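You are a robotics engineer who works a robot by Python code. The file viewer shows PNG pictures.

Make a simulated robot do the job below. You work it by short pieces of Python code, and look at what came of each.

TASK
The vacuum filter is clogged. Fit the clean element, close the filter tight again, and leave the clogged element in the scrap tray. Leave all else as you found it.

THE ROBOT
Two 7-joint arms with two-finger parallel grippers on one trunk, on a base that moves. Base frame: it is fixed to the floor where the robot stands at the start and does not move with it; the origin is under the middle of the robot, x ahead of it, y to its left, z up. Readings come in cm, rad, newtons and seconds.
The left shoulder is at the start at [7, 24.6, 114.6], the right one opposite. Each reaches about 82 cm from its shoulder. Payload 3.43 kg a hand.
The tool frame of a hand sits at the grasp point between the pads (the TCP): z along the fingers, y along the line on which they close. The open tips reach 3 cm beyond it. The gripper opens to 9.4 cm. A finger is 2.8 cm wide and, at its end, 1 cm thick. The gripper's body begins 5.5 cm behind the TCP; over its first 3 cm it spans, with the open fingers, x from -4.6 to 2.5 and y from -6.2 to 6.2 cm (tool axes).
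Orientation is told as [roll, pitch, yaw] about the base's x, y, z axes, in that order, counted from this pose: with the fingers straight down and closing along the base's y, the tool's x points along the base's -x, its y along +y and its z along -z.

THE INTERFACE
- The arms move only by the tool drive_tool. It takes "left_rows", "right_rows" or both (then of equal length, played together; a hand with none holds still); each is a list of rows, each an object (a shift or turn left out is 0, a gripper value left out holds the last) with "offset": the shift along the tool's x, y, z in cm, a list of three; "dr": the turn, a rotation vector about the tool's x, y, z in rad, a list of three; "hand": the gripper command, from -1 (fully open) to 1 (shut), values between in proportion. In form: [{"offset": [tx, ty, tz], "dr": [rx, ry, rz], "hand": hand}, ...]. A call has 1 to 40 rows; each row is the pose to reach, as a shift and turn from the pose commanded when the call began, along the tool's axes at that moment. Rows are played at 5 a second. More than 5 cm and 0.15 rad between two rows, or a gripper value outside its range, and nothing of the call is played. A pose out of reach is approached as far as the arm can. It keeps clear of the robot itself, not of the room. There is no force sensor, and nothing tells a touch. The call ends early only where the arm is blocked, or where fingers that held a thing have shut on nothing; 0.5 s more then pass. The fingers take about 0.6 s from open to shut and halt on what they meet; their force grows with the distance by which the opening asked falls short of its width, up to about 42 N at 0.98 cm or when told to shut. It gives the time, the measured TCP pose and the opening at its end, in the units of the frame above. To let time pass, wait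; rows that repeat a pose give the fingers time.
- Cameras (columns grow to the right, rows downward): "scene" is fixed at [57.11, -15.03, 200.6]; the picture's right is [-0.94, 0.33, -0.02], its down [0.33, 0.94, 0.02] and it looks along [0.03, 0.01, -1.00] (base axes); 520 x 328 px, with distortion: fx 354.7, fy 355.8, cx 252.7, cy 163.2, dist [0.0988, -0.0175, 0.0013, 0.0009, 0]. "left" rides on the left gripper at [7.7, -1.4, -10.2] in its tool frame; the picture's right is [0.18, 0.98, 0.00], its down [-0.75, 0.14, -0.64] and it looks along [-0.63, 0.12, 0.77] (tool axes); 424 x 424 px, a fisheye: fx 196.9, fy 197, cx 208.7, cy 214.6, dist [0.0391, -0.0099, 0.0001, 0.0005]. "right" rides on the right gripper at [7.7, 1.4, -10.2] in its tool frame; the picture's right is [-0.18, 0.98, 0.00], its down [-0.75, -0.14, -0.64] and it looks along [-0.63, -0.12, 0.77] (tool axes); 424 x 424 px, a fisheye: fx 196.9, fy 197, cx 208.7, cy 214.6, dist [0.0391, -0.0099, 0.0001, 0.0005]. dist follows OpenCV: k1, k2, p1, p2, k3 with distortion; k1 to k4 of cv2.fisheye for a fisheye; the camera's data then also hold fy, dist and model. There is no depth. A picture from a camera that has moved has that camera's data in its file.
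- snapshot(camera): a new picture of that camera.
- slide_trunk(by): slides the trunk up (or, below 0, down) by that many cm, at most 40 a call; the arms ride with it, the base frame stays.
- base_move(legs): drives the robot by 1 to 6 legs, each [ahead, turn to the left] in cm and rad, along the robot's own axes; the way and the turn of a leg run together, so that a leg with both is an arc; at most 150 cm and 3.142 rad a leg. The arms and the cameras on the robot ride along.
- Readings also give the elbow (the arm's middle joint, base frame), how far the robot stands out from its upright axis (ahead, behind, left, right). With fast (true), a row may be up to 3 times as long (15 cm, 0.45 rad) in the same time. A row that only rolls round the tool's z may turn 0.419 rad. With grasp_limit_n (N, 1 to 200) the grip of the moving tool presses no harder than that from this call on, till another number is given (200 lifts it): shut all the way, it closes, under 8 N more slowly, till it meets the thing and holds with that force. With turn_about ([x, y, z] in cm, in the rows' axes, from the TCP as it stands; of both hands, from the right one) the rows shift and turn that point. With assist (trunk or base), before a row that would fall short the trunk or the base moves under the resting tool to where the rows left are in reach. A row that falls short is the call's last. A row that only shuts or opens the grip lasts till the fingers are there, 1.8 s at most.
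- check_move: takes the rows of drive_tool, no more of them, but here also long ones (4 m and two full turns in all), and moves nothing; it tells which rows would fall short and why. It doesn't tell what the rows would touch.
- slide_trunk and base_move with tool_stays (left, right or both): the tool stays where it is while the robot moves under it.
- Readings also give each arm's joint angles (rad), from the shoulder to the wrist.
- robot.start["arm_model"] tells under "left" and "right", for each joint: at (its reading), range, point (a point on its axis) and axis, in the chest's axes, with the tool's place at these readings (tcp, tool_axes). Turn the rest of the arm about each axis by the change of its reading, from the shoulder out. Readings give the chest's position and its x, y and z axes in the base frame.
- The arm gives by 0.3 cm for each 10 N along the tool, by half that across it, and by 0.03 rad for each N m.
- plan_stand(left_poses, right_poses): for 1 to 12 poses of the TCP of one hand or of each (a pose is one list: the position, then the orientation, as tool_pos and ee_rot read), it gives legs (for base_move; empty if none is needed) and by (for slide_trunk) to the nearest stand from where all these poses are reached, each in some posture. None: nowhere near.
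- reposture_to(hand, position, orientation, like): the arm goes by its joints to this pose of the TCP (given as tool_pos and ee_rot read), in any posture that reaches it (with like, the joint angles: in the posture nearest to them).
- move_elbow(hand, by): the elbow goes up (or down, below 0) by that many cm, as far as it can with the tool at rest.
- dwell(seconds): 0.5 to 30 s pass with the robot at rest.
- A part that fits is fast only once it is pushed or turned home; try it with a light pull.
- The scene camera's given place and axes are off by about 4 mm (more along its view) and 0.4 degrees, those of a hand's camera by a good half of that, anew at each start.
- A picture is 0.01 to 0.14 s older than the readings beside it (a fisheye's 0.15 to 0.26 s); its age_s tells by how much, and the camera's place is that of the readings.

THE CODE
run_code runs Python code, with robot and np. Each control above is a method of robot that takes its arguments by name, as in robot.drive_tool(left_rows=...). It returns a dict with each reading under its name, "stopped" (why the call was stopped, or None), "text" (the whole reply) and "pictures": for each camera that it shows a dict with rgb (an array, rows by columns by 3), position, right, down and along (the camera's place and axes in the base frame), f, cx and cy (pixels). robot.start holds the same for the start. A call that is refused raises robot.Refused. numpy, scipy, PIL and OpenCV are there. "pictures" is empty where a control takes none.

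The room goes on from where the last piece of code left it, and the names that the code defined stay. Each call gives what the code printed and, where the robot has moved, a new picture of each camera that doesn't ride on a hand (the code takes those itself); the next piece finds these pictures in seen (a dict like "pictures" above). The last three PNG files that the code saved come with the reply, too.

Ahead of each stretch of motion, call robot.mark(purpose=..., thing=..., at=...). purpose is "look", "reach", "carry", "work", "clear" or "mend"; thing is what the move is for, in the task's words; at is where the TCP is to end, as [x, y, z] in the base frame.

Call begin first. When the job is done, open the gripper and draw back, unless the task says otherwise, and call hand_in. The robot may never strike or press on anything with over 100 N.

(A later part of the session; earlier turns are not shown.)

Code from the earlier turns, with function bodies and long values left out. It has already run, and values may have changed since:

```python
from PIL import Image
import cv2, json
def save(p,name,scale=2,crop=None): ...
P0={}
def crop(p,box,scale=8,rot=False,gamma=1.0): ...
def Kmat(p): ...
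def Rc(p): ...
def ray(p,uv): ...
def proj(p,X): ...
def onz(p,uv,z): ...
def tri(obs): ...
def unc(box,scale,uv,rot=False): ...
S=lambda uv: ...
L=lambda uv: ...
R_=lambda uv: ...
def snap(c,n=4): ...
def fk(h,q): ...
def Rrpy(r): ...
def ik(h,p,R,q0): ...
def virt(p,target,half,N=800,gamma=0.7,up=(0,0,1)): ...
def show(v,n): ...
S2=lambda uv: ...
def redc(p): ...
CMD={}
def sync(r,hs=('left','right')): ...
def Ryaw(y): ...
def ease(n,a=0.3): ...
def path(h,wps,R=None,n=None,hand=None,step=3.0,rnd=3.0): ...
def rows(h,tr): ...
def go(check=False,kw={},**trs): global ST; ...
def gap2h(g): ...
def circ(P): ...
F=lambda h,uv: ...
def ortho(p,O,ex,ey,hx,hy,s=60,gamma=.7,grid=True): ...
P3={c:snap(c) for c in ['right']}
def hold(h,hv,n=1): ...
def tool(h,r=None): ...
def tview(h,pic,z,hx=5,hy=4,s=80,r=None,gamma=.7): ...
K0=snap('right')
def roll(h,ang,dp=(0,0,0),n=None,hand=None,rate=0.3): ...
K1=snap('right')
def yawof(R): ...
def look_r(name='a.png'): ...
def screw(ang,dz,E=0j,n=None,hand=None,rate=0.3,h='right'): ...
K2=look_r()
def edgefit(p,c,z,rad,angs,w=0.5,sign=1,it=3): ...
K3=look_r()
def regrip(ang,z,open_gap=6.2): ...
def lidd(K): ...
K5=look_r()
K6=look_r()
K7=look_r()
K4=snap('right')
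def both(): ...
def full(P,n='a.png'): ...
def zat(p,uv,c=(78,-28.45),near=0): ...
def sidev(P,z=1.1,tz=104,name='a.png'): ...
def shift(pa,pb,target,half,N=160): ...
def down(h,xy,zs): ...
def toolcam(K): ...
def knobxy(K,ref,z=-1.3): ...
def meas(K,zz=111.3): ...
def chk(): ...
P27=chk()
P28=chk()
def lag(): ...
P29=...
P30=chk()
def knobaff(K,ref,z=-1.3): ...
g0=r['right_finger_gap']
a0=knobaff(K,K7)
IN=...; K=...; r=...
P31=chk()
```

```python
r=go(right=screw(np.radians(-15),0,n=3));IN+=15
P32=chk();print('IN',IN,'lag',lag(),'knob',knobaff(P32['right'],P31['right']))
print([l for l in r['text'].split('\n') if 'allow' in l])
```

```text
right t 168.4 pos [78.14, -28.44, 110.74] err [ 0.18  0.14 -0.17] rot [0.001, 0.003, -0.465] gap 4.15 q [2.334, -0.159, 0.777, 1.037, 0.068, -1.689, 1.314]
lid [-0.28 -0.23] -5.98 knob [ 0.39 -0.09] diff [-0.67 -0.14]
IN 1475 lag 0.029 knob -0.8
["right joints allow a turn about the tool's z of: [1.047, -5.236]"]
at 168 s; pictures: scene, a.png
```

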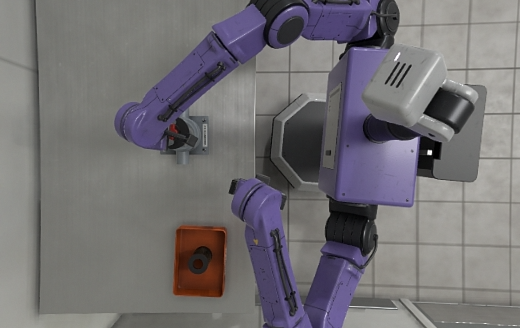

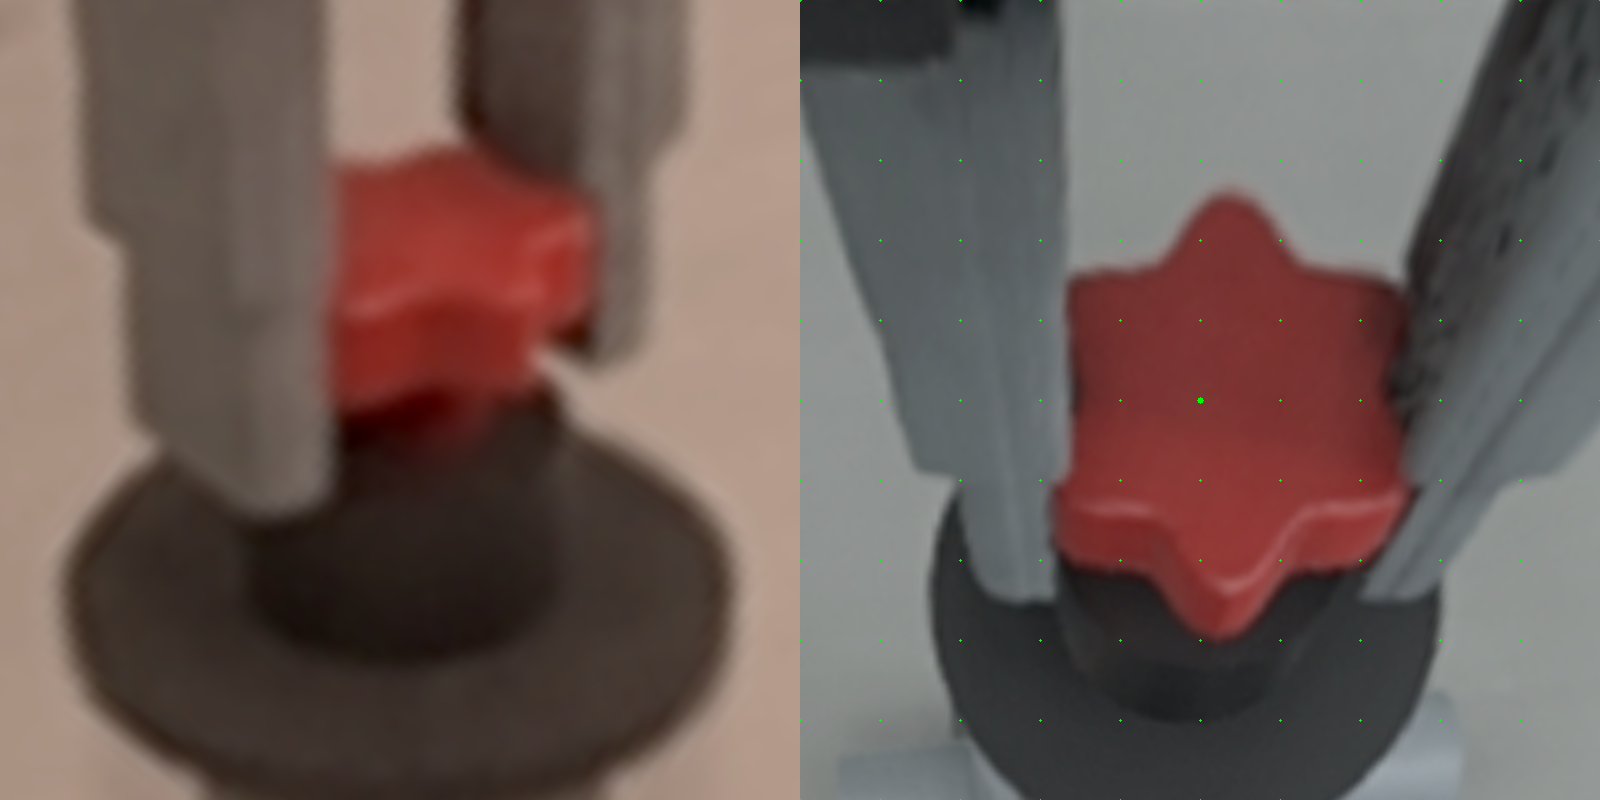

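```python
r=go(right=screw(np.radians(-14),0,n=3));IN+=14
P33=chk();print('IN',IN,'lag',lag(),'knob',knobaff(P33['right'],P31['right']))
```

```text
right t 169.5 pos [78.15, -28.46, 110.74] err [ 0.19  0.12 -0.17] rot [-0.002, 0.003, -0.696] gap 4.19 q [2.361, -0.187, 0.721, 1.04, 0.127, -1.67, 1.506]
lid [-0.3  -0.23] -6.0 knob [ 0.36 -0.08] diff [-0.67 -0.15]
IN 1489 lag 0.042 knob -1.6
at 169 s; pictures: scene, a.png
```

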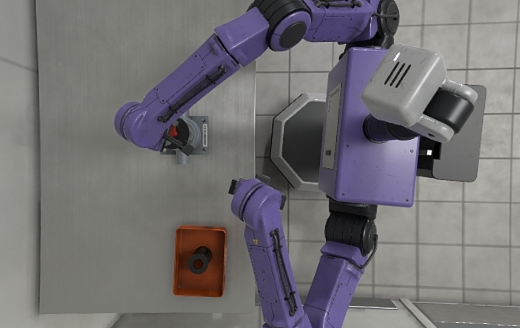

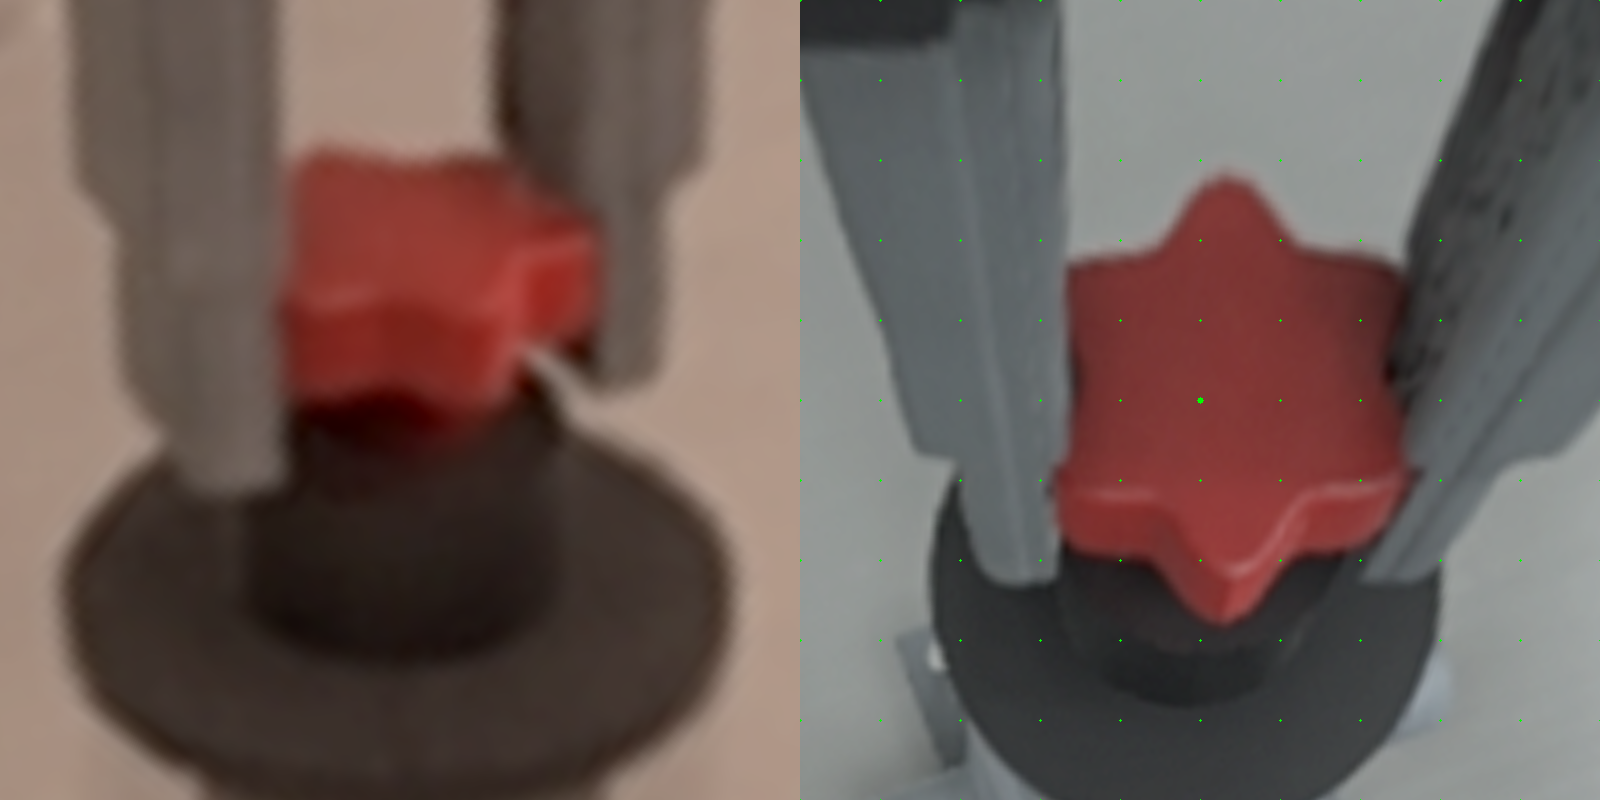

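```python
r=go(right=screw(np.radians(-12),0,n=3));IN+=12
P34=chk();print('IN',IN,'lag',lag(),'knob',knobaff(P34['right'],P31['right']))
```

```text
right t 171.0 pos [77.92, -28.46, 110.66] err [-0.04  0.12 -0.25] rot [-0.002, 0.004, -0.913] gap 4.26 q [2.382, -0.213, 0.67, 1.035, 0.187, -1.663, 1.689]
lid [-0.41 -0.23] -5.96 knob [ 0.25 -0.06] diff [-0.67 -0.16]
IN 1501 lag 0.035 knob -5.0
at 171 s; pictures: scene, a.png
```

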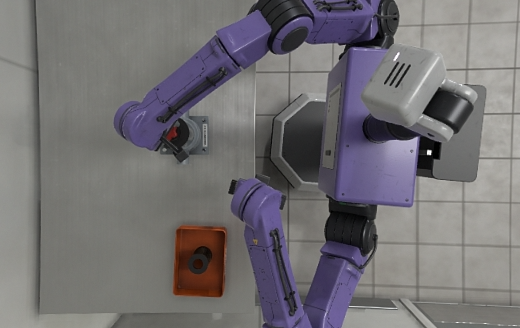

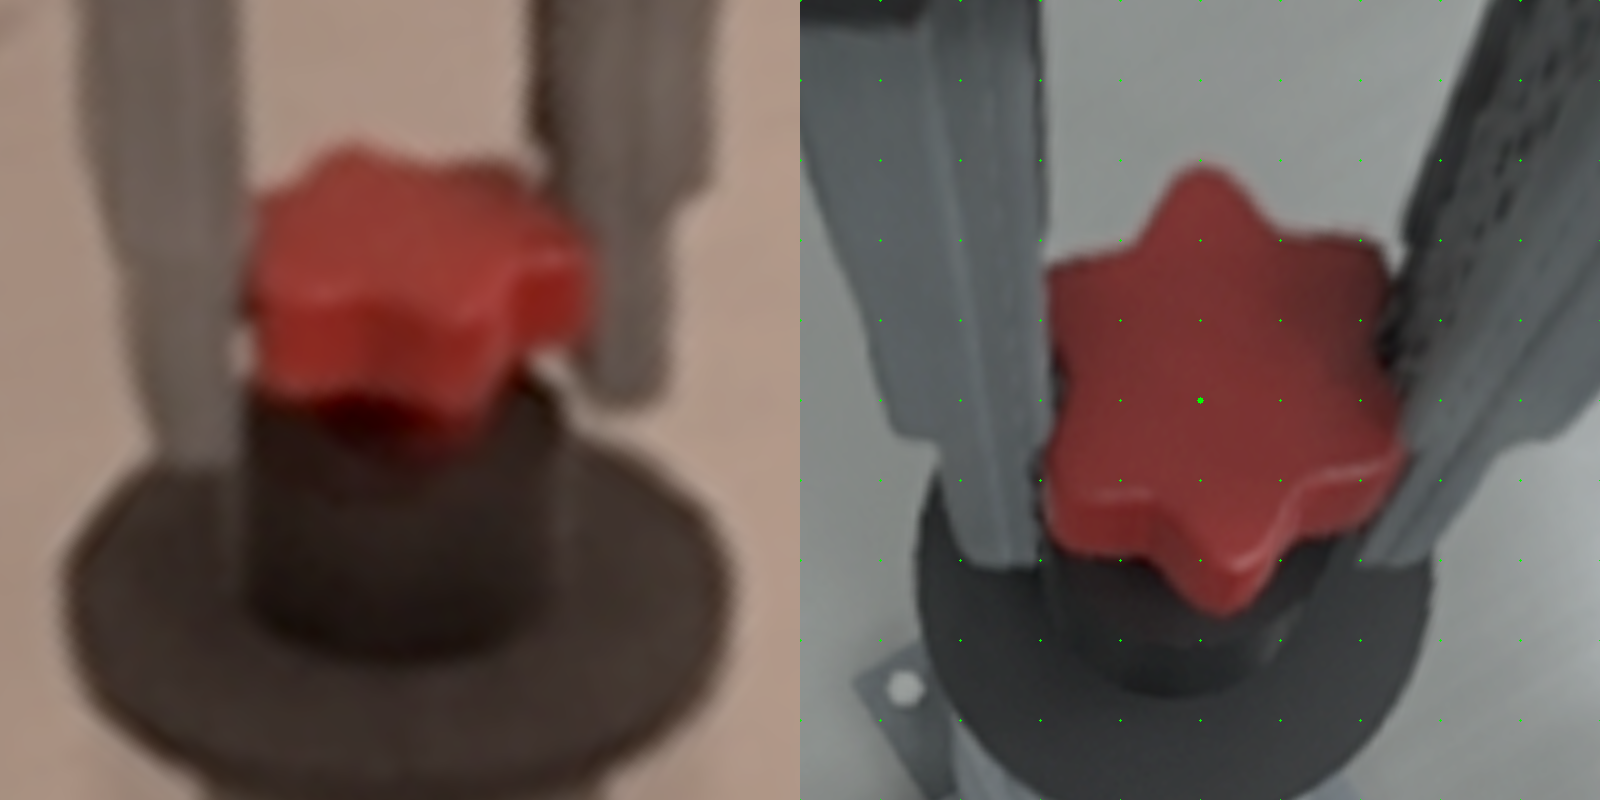

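```python
robot.mark(purpose="clear",thing="filter's star knob",at=[61,-48,123])
p=CMD['right'][0]
t=hold('right',-1)+path('right',[[p[0],p[1],120],[61,-48,123]],None,n=13,rnd=4.5)
c=robot.check_move(right_rows=rows('right',t));print(c['text'])
if 'every row' in c['text']:
    r=go(right=t)
    P35=both();full(P35)
    Image.fromarray(np.hstack([virt(P35[h],[78,-28.4,101],12)['rgb'] for h in ('left','right')])).save('b.png')
    Sf=snap('scene');Image.fromarray(np.hstack([crop(s_,(130,60,270,310),4) for s_ in (P0['scene'],Sf)])).save('c.png')
```

```text
every row is in reach
right t 175.4 pos [61.02, -47.96, 122.97] err [ 0.02  0.04 -0.03] rot [-0.003, 0.001, -0.951] gap 9.36 q [2.854, 0.471, 0.6, 1.581, 0.073, -1.92, 1.684]
at 175 s; pictures: scene, a.png, b.png, c.png
```

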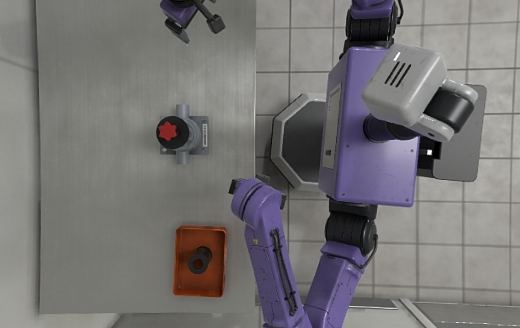

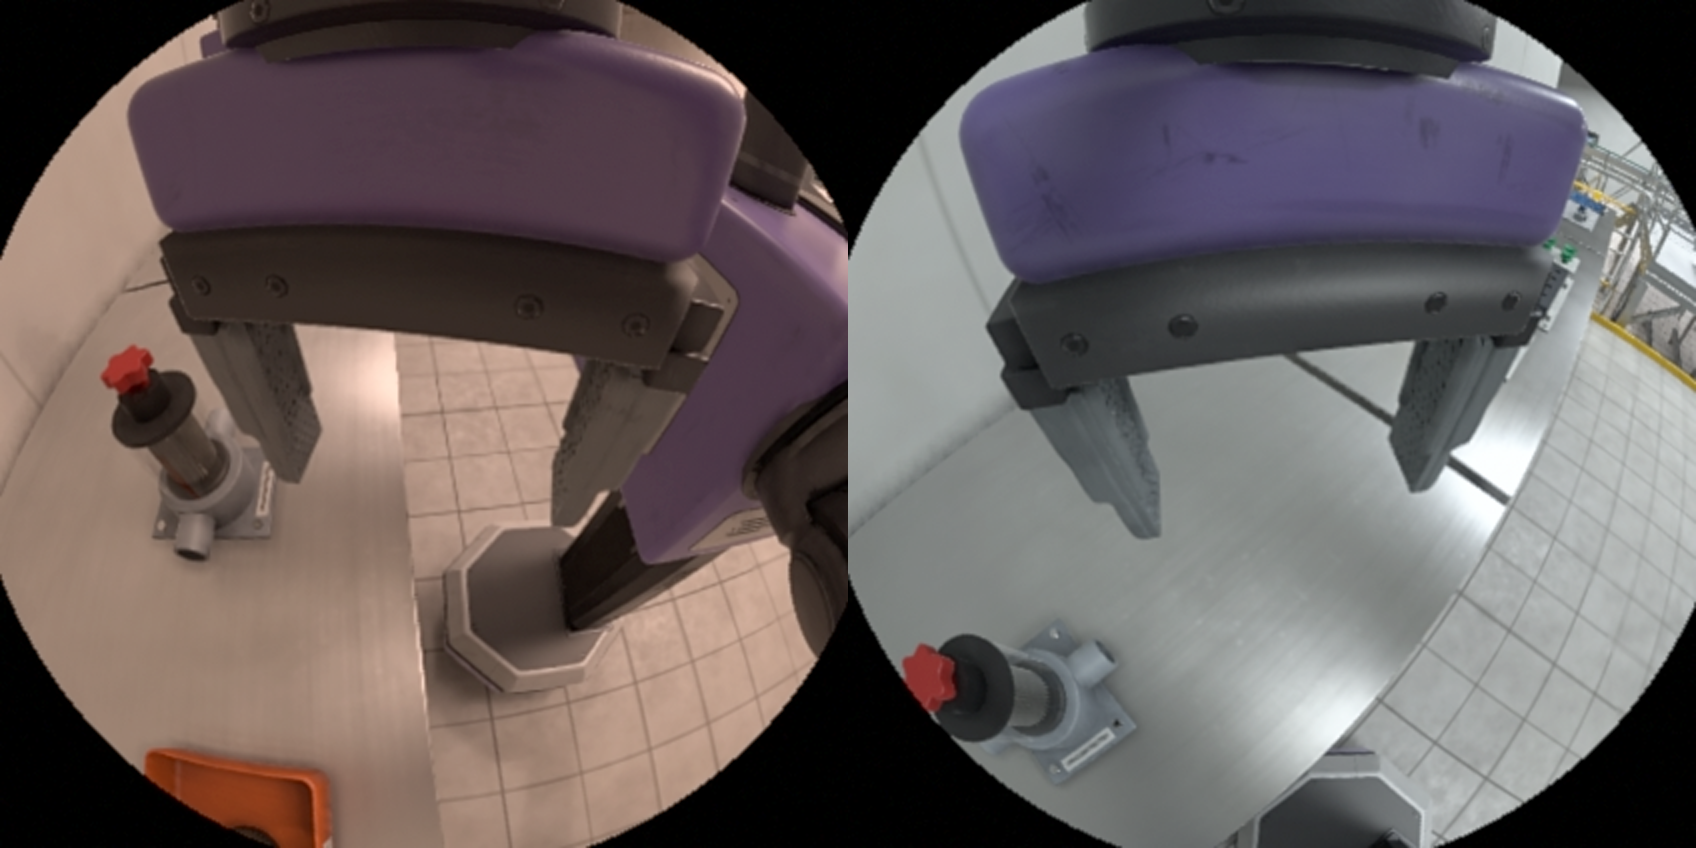

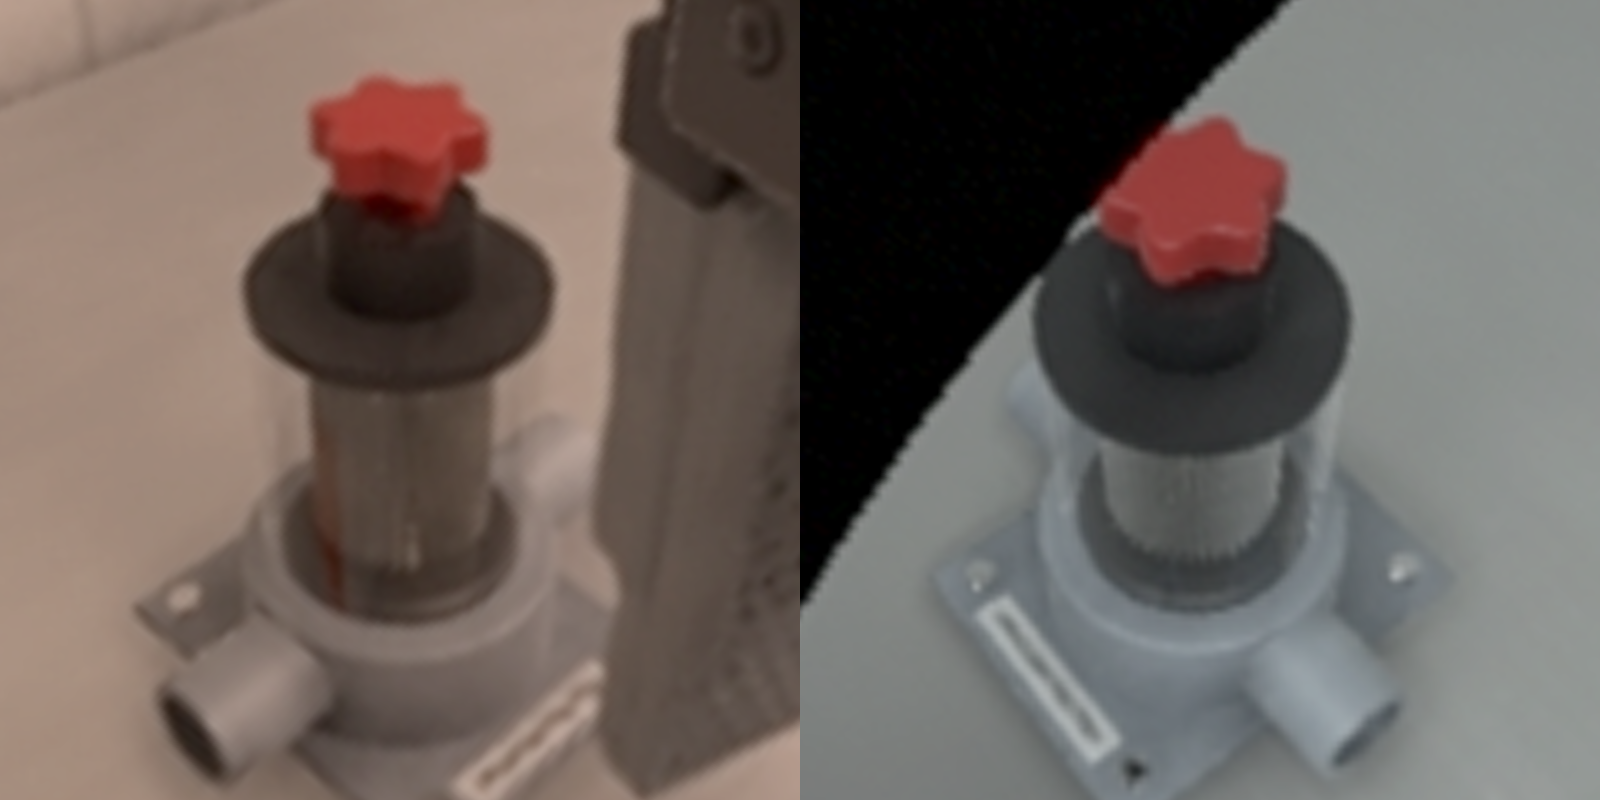

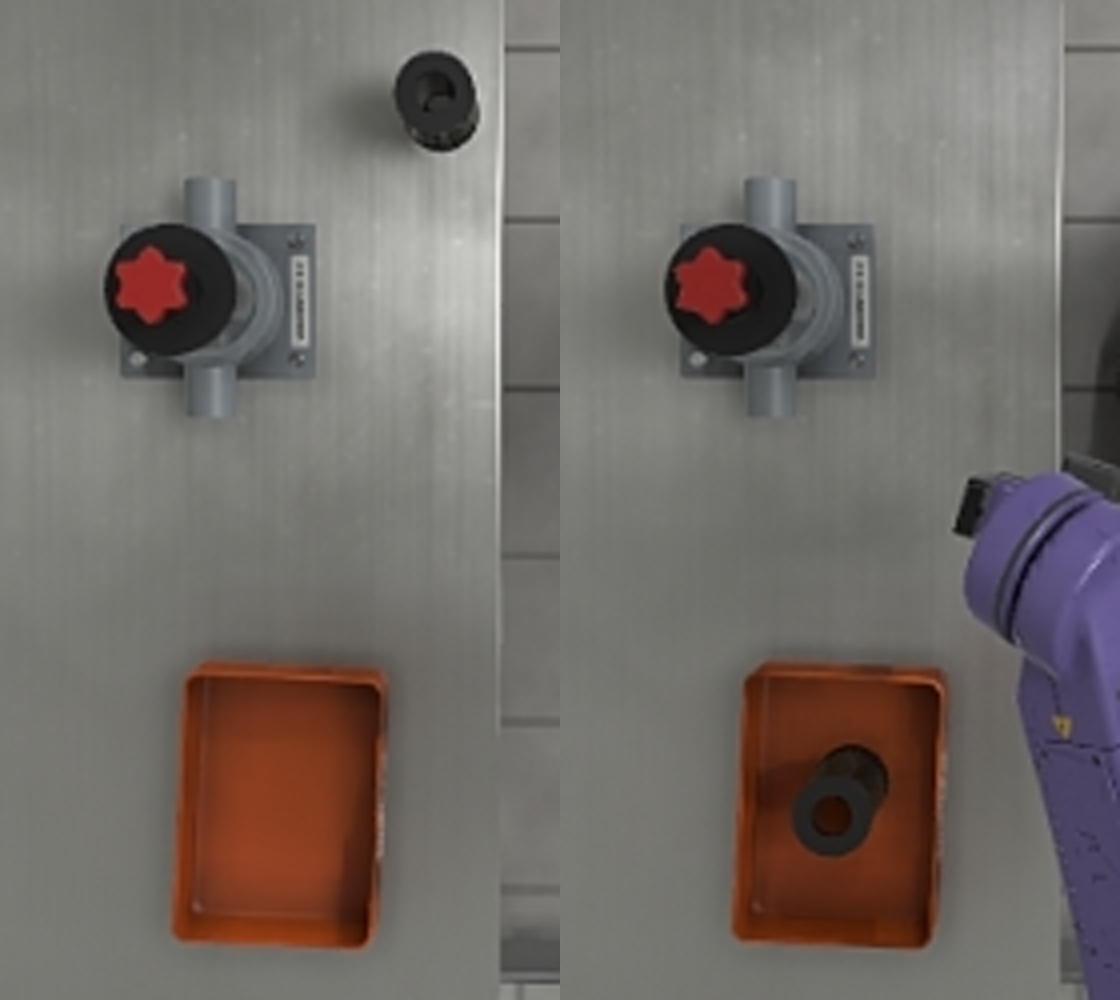

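```python
def lobeang(p,z=109.6,c=(78,-28.4)):
    im=ortho(p,[c[0],c[1],z],[1,0,0],[0,-1,0],4,4,50,1.0,False);f=im.astype(float)
    m=(((f[...,0]-f[...,1])/(f[...,0]+f[...,1]+10))>0.12).astype(np.uint8)
    ys,xs=np.nonzero(m);w=(xs-xs.mean())-1j*(ys-ys.mean())
    return round(float(np.degrees(np.angle((w**6).sum())/6)%60),1),im
ims=[]
for n,p in [('scene0',P0['scene']),('sceneEnd',Sf),('R start',P3['right']),('R31',P31['right']),('R32',P32['right']),('R33',P33['right']),('R34',P34['right']),('R end',P35['right'])]:
    a,im=lobeang(p);print(n,a);ims.append(im)
Image.fromarray(np.vstack([np.hstack(ims[:4]),np.hstack(ims[4:])])).save('a.png')
Image.fromarray(np.hstack([virt(P['left'],[78,-28.4,108],5,450)['rgb'] for P in (P32,P33,P34,P35)])).save('b.png')
```

```text
scene0 10.3
sceneEnd 13.0
R start 7.4
R31 46.9
R32 33.6
R33 21.1
R34 12.6
R end 17.8
at 175 s; pictures: a.png, b.png
```

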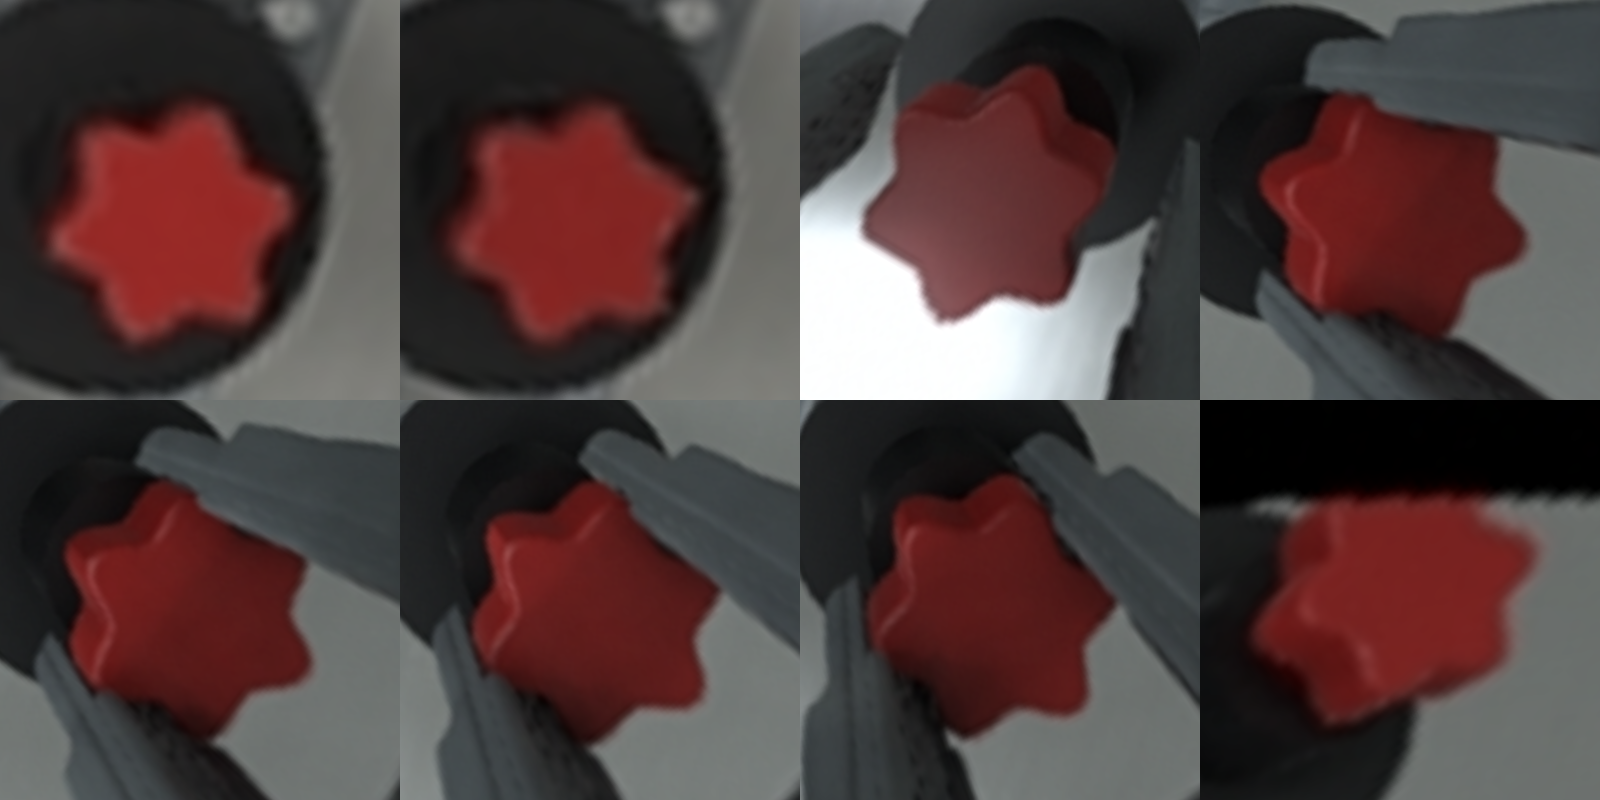

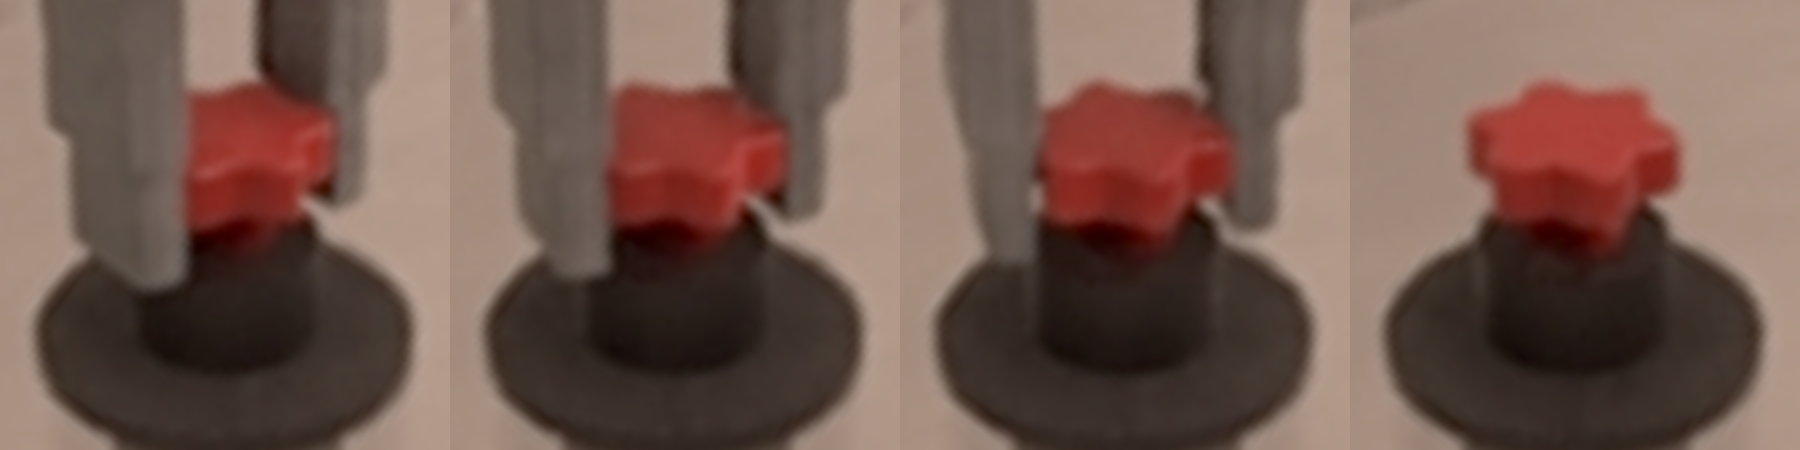

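Request:
hand_in()

```text
Handed in.
```

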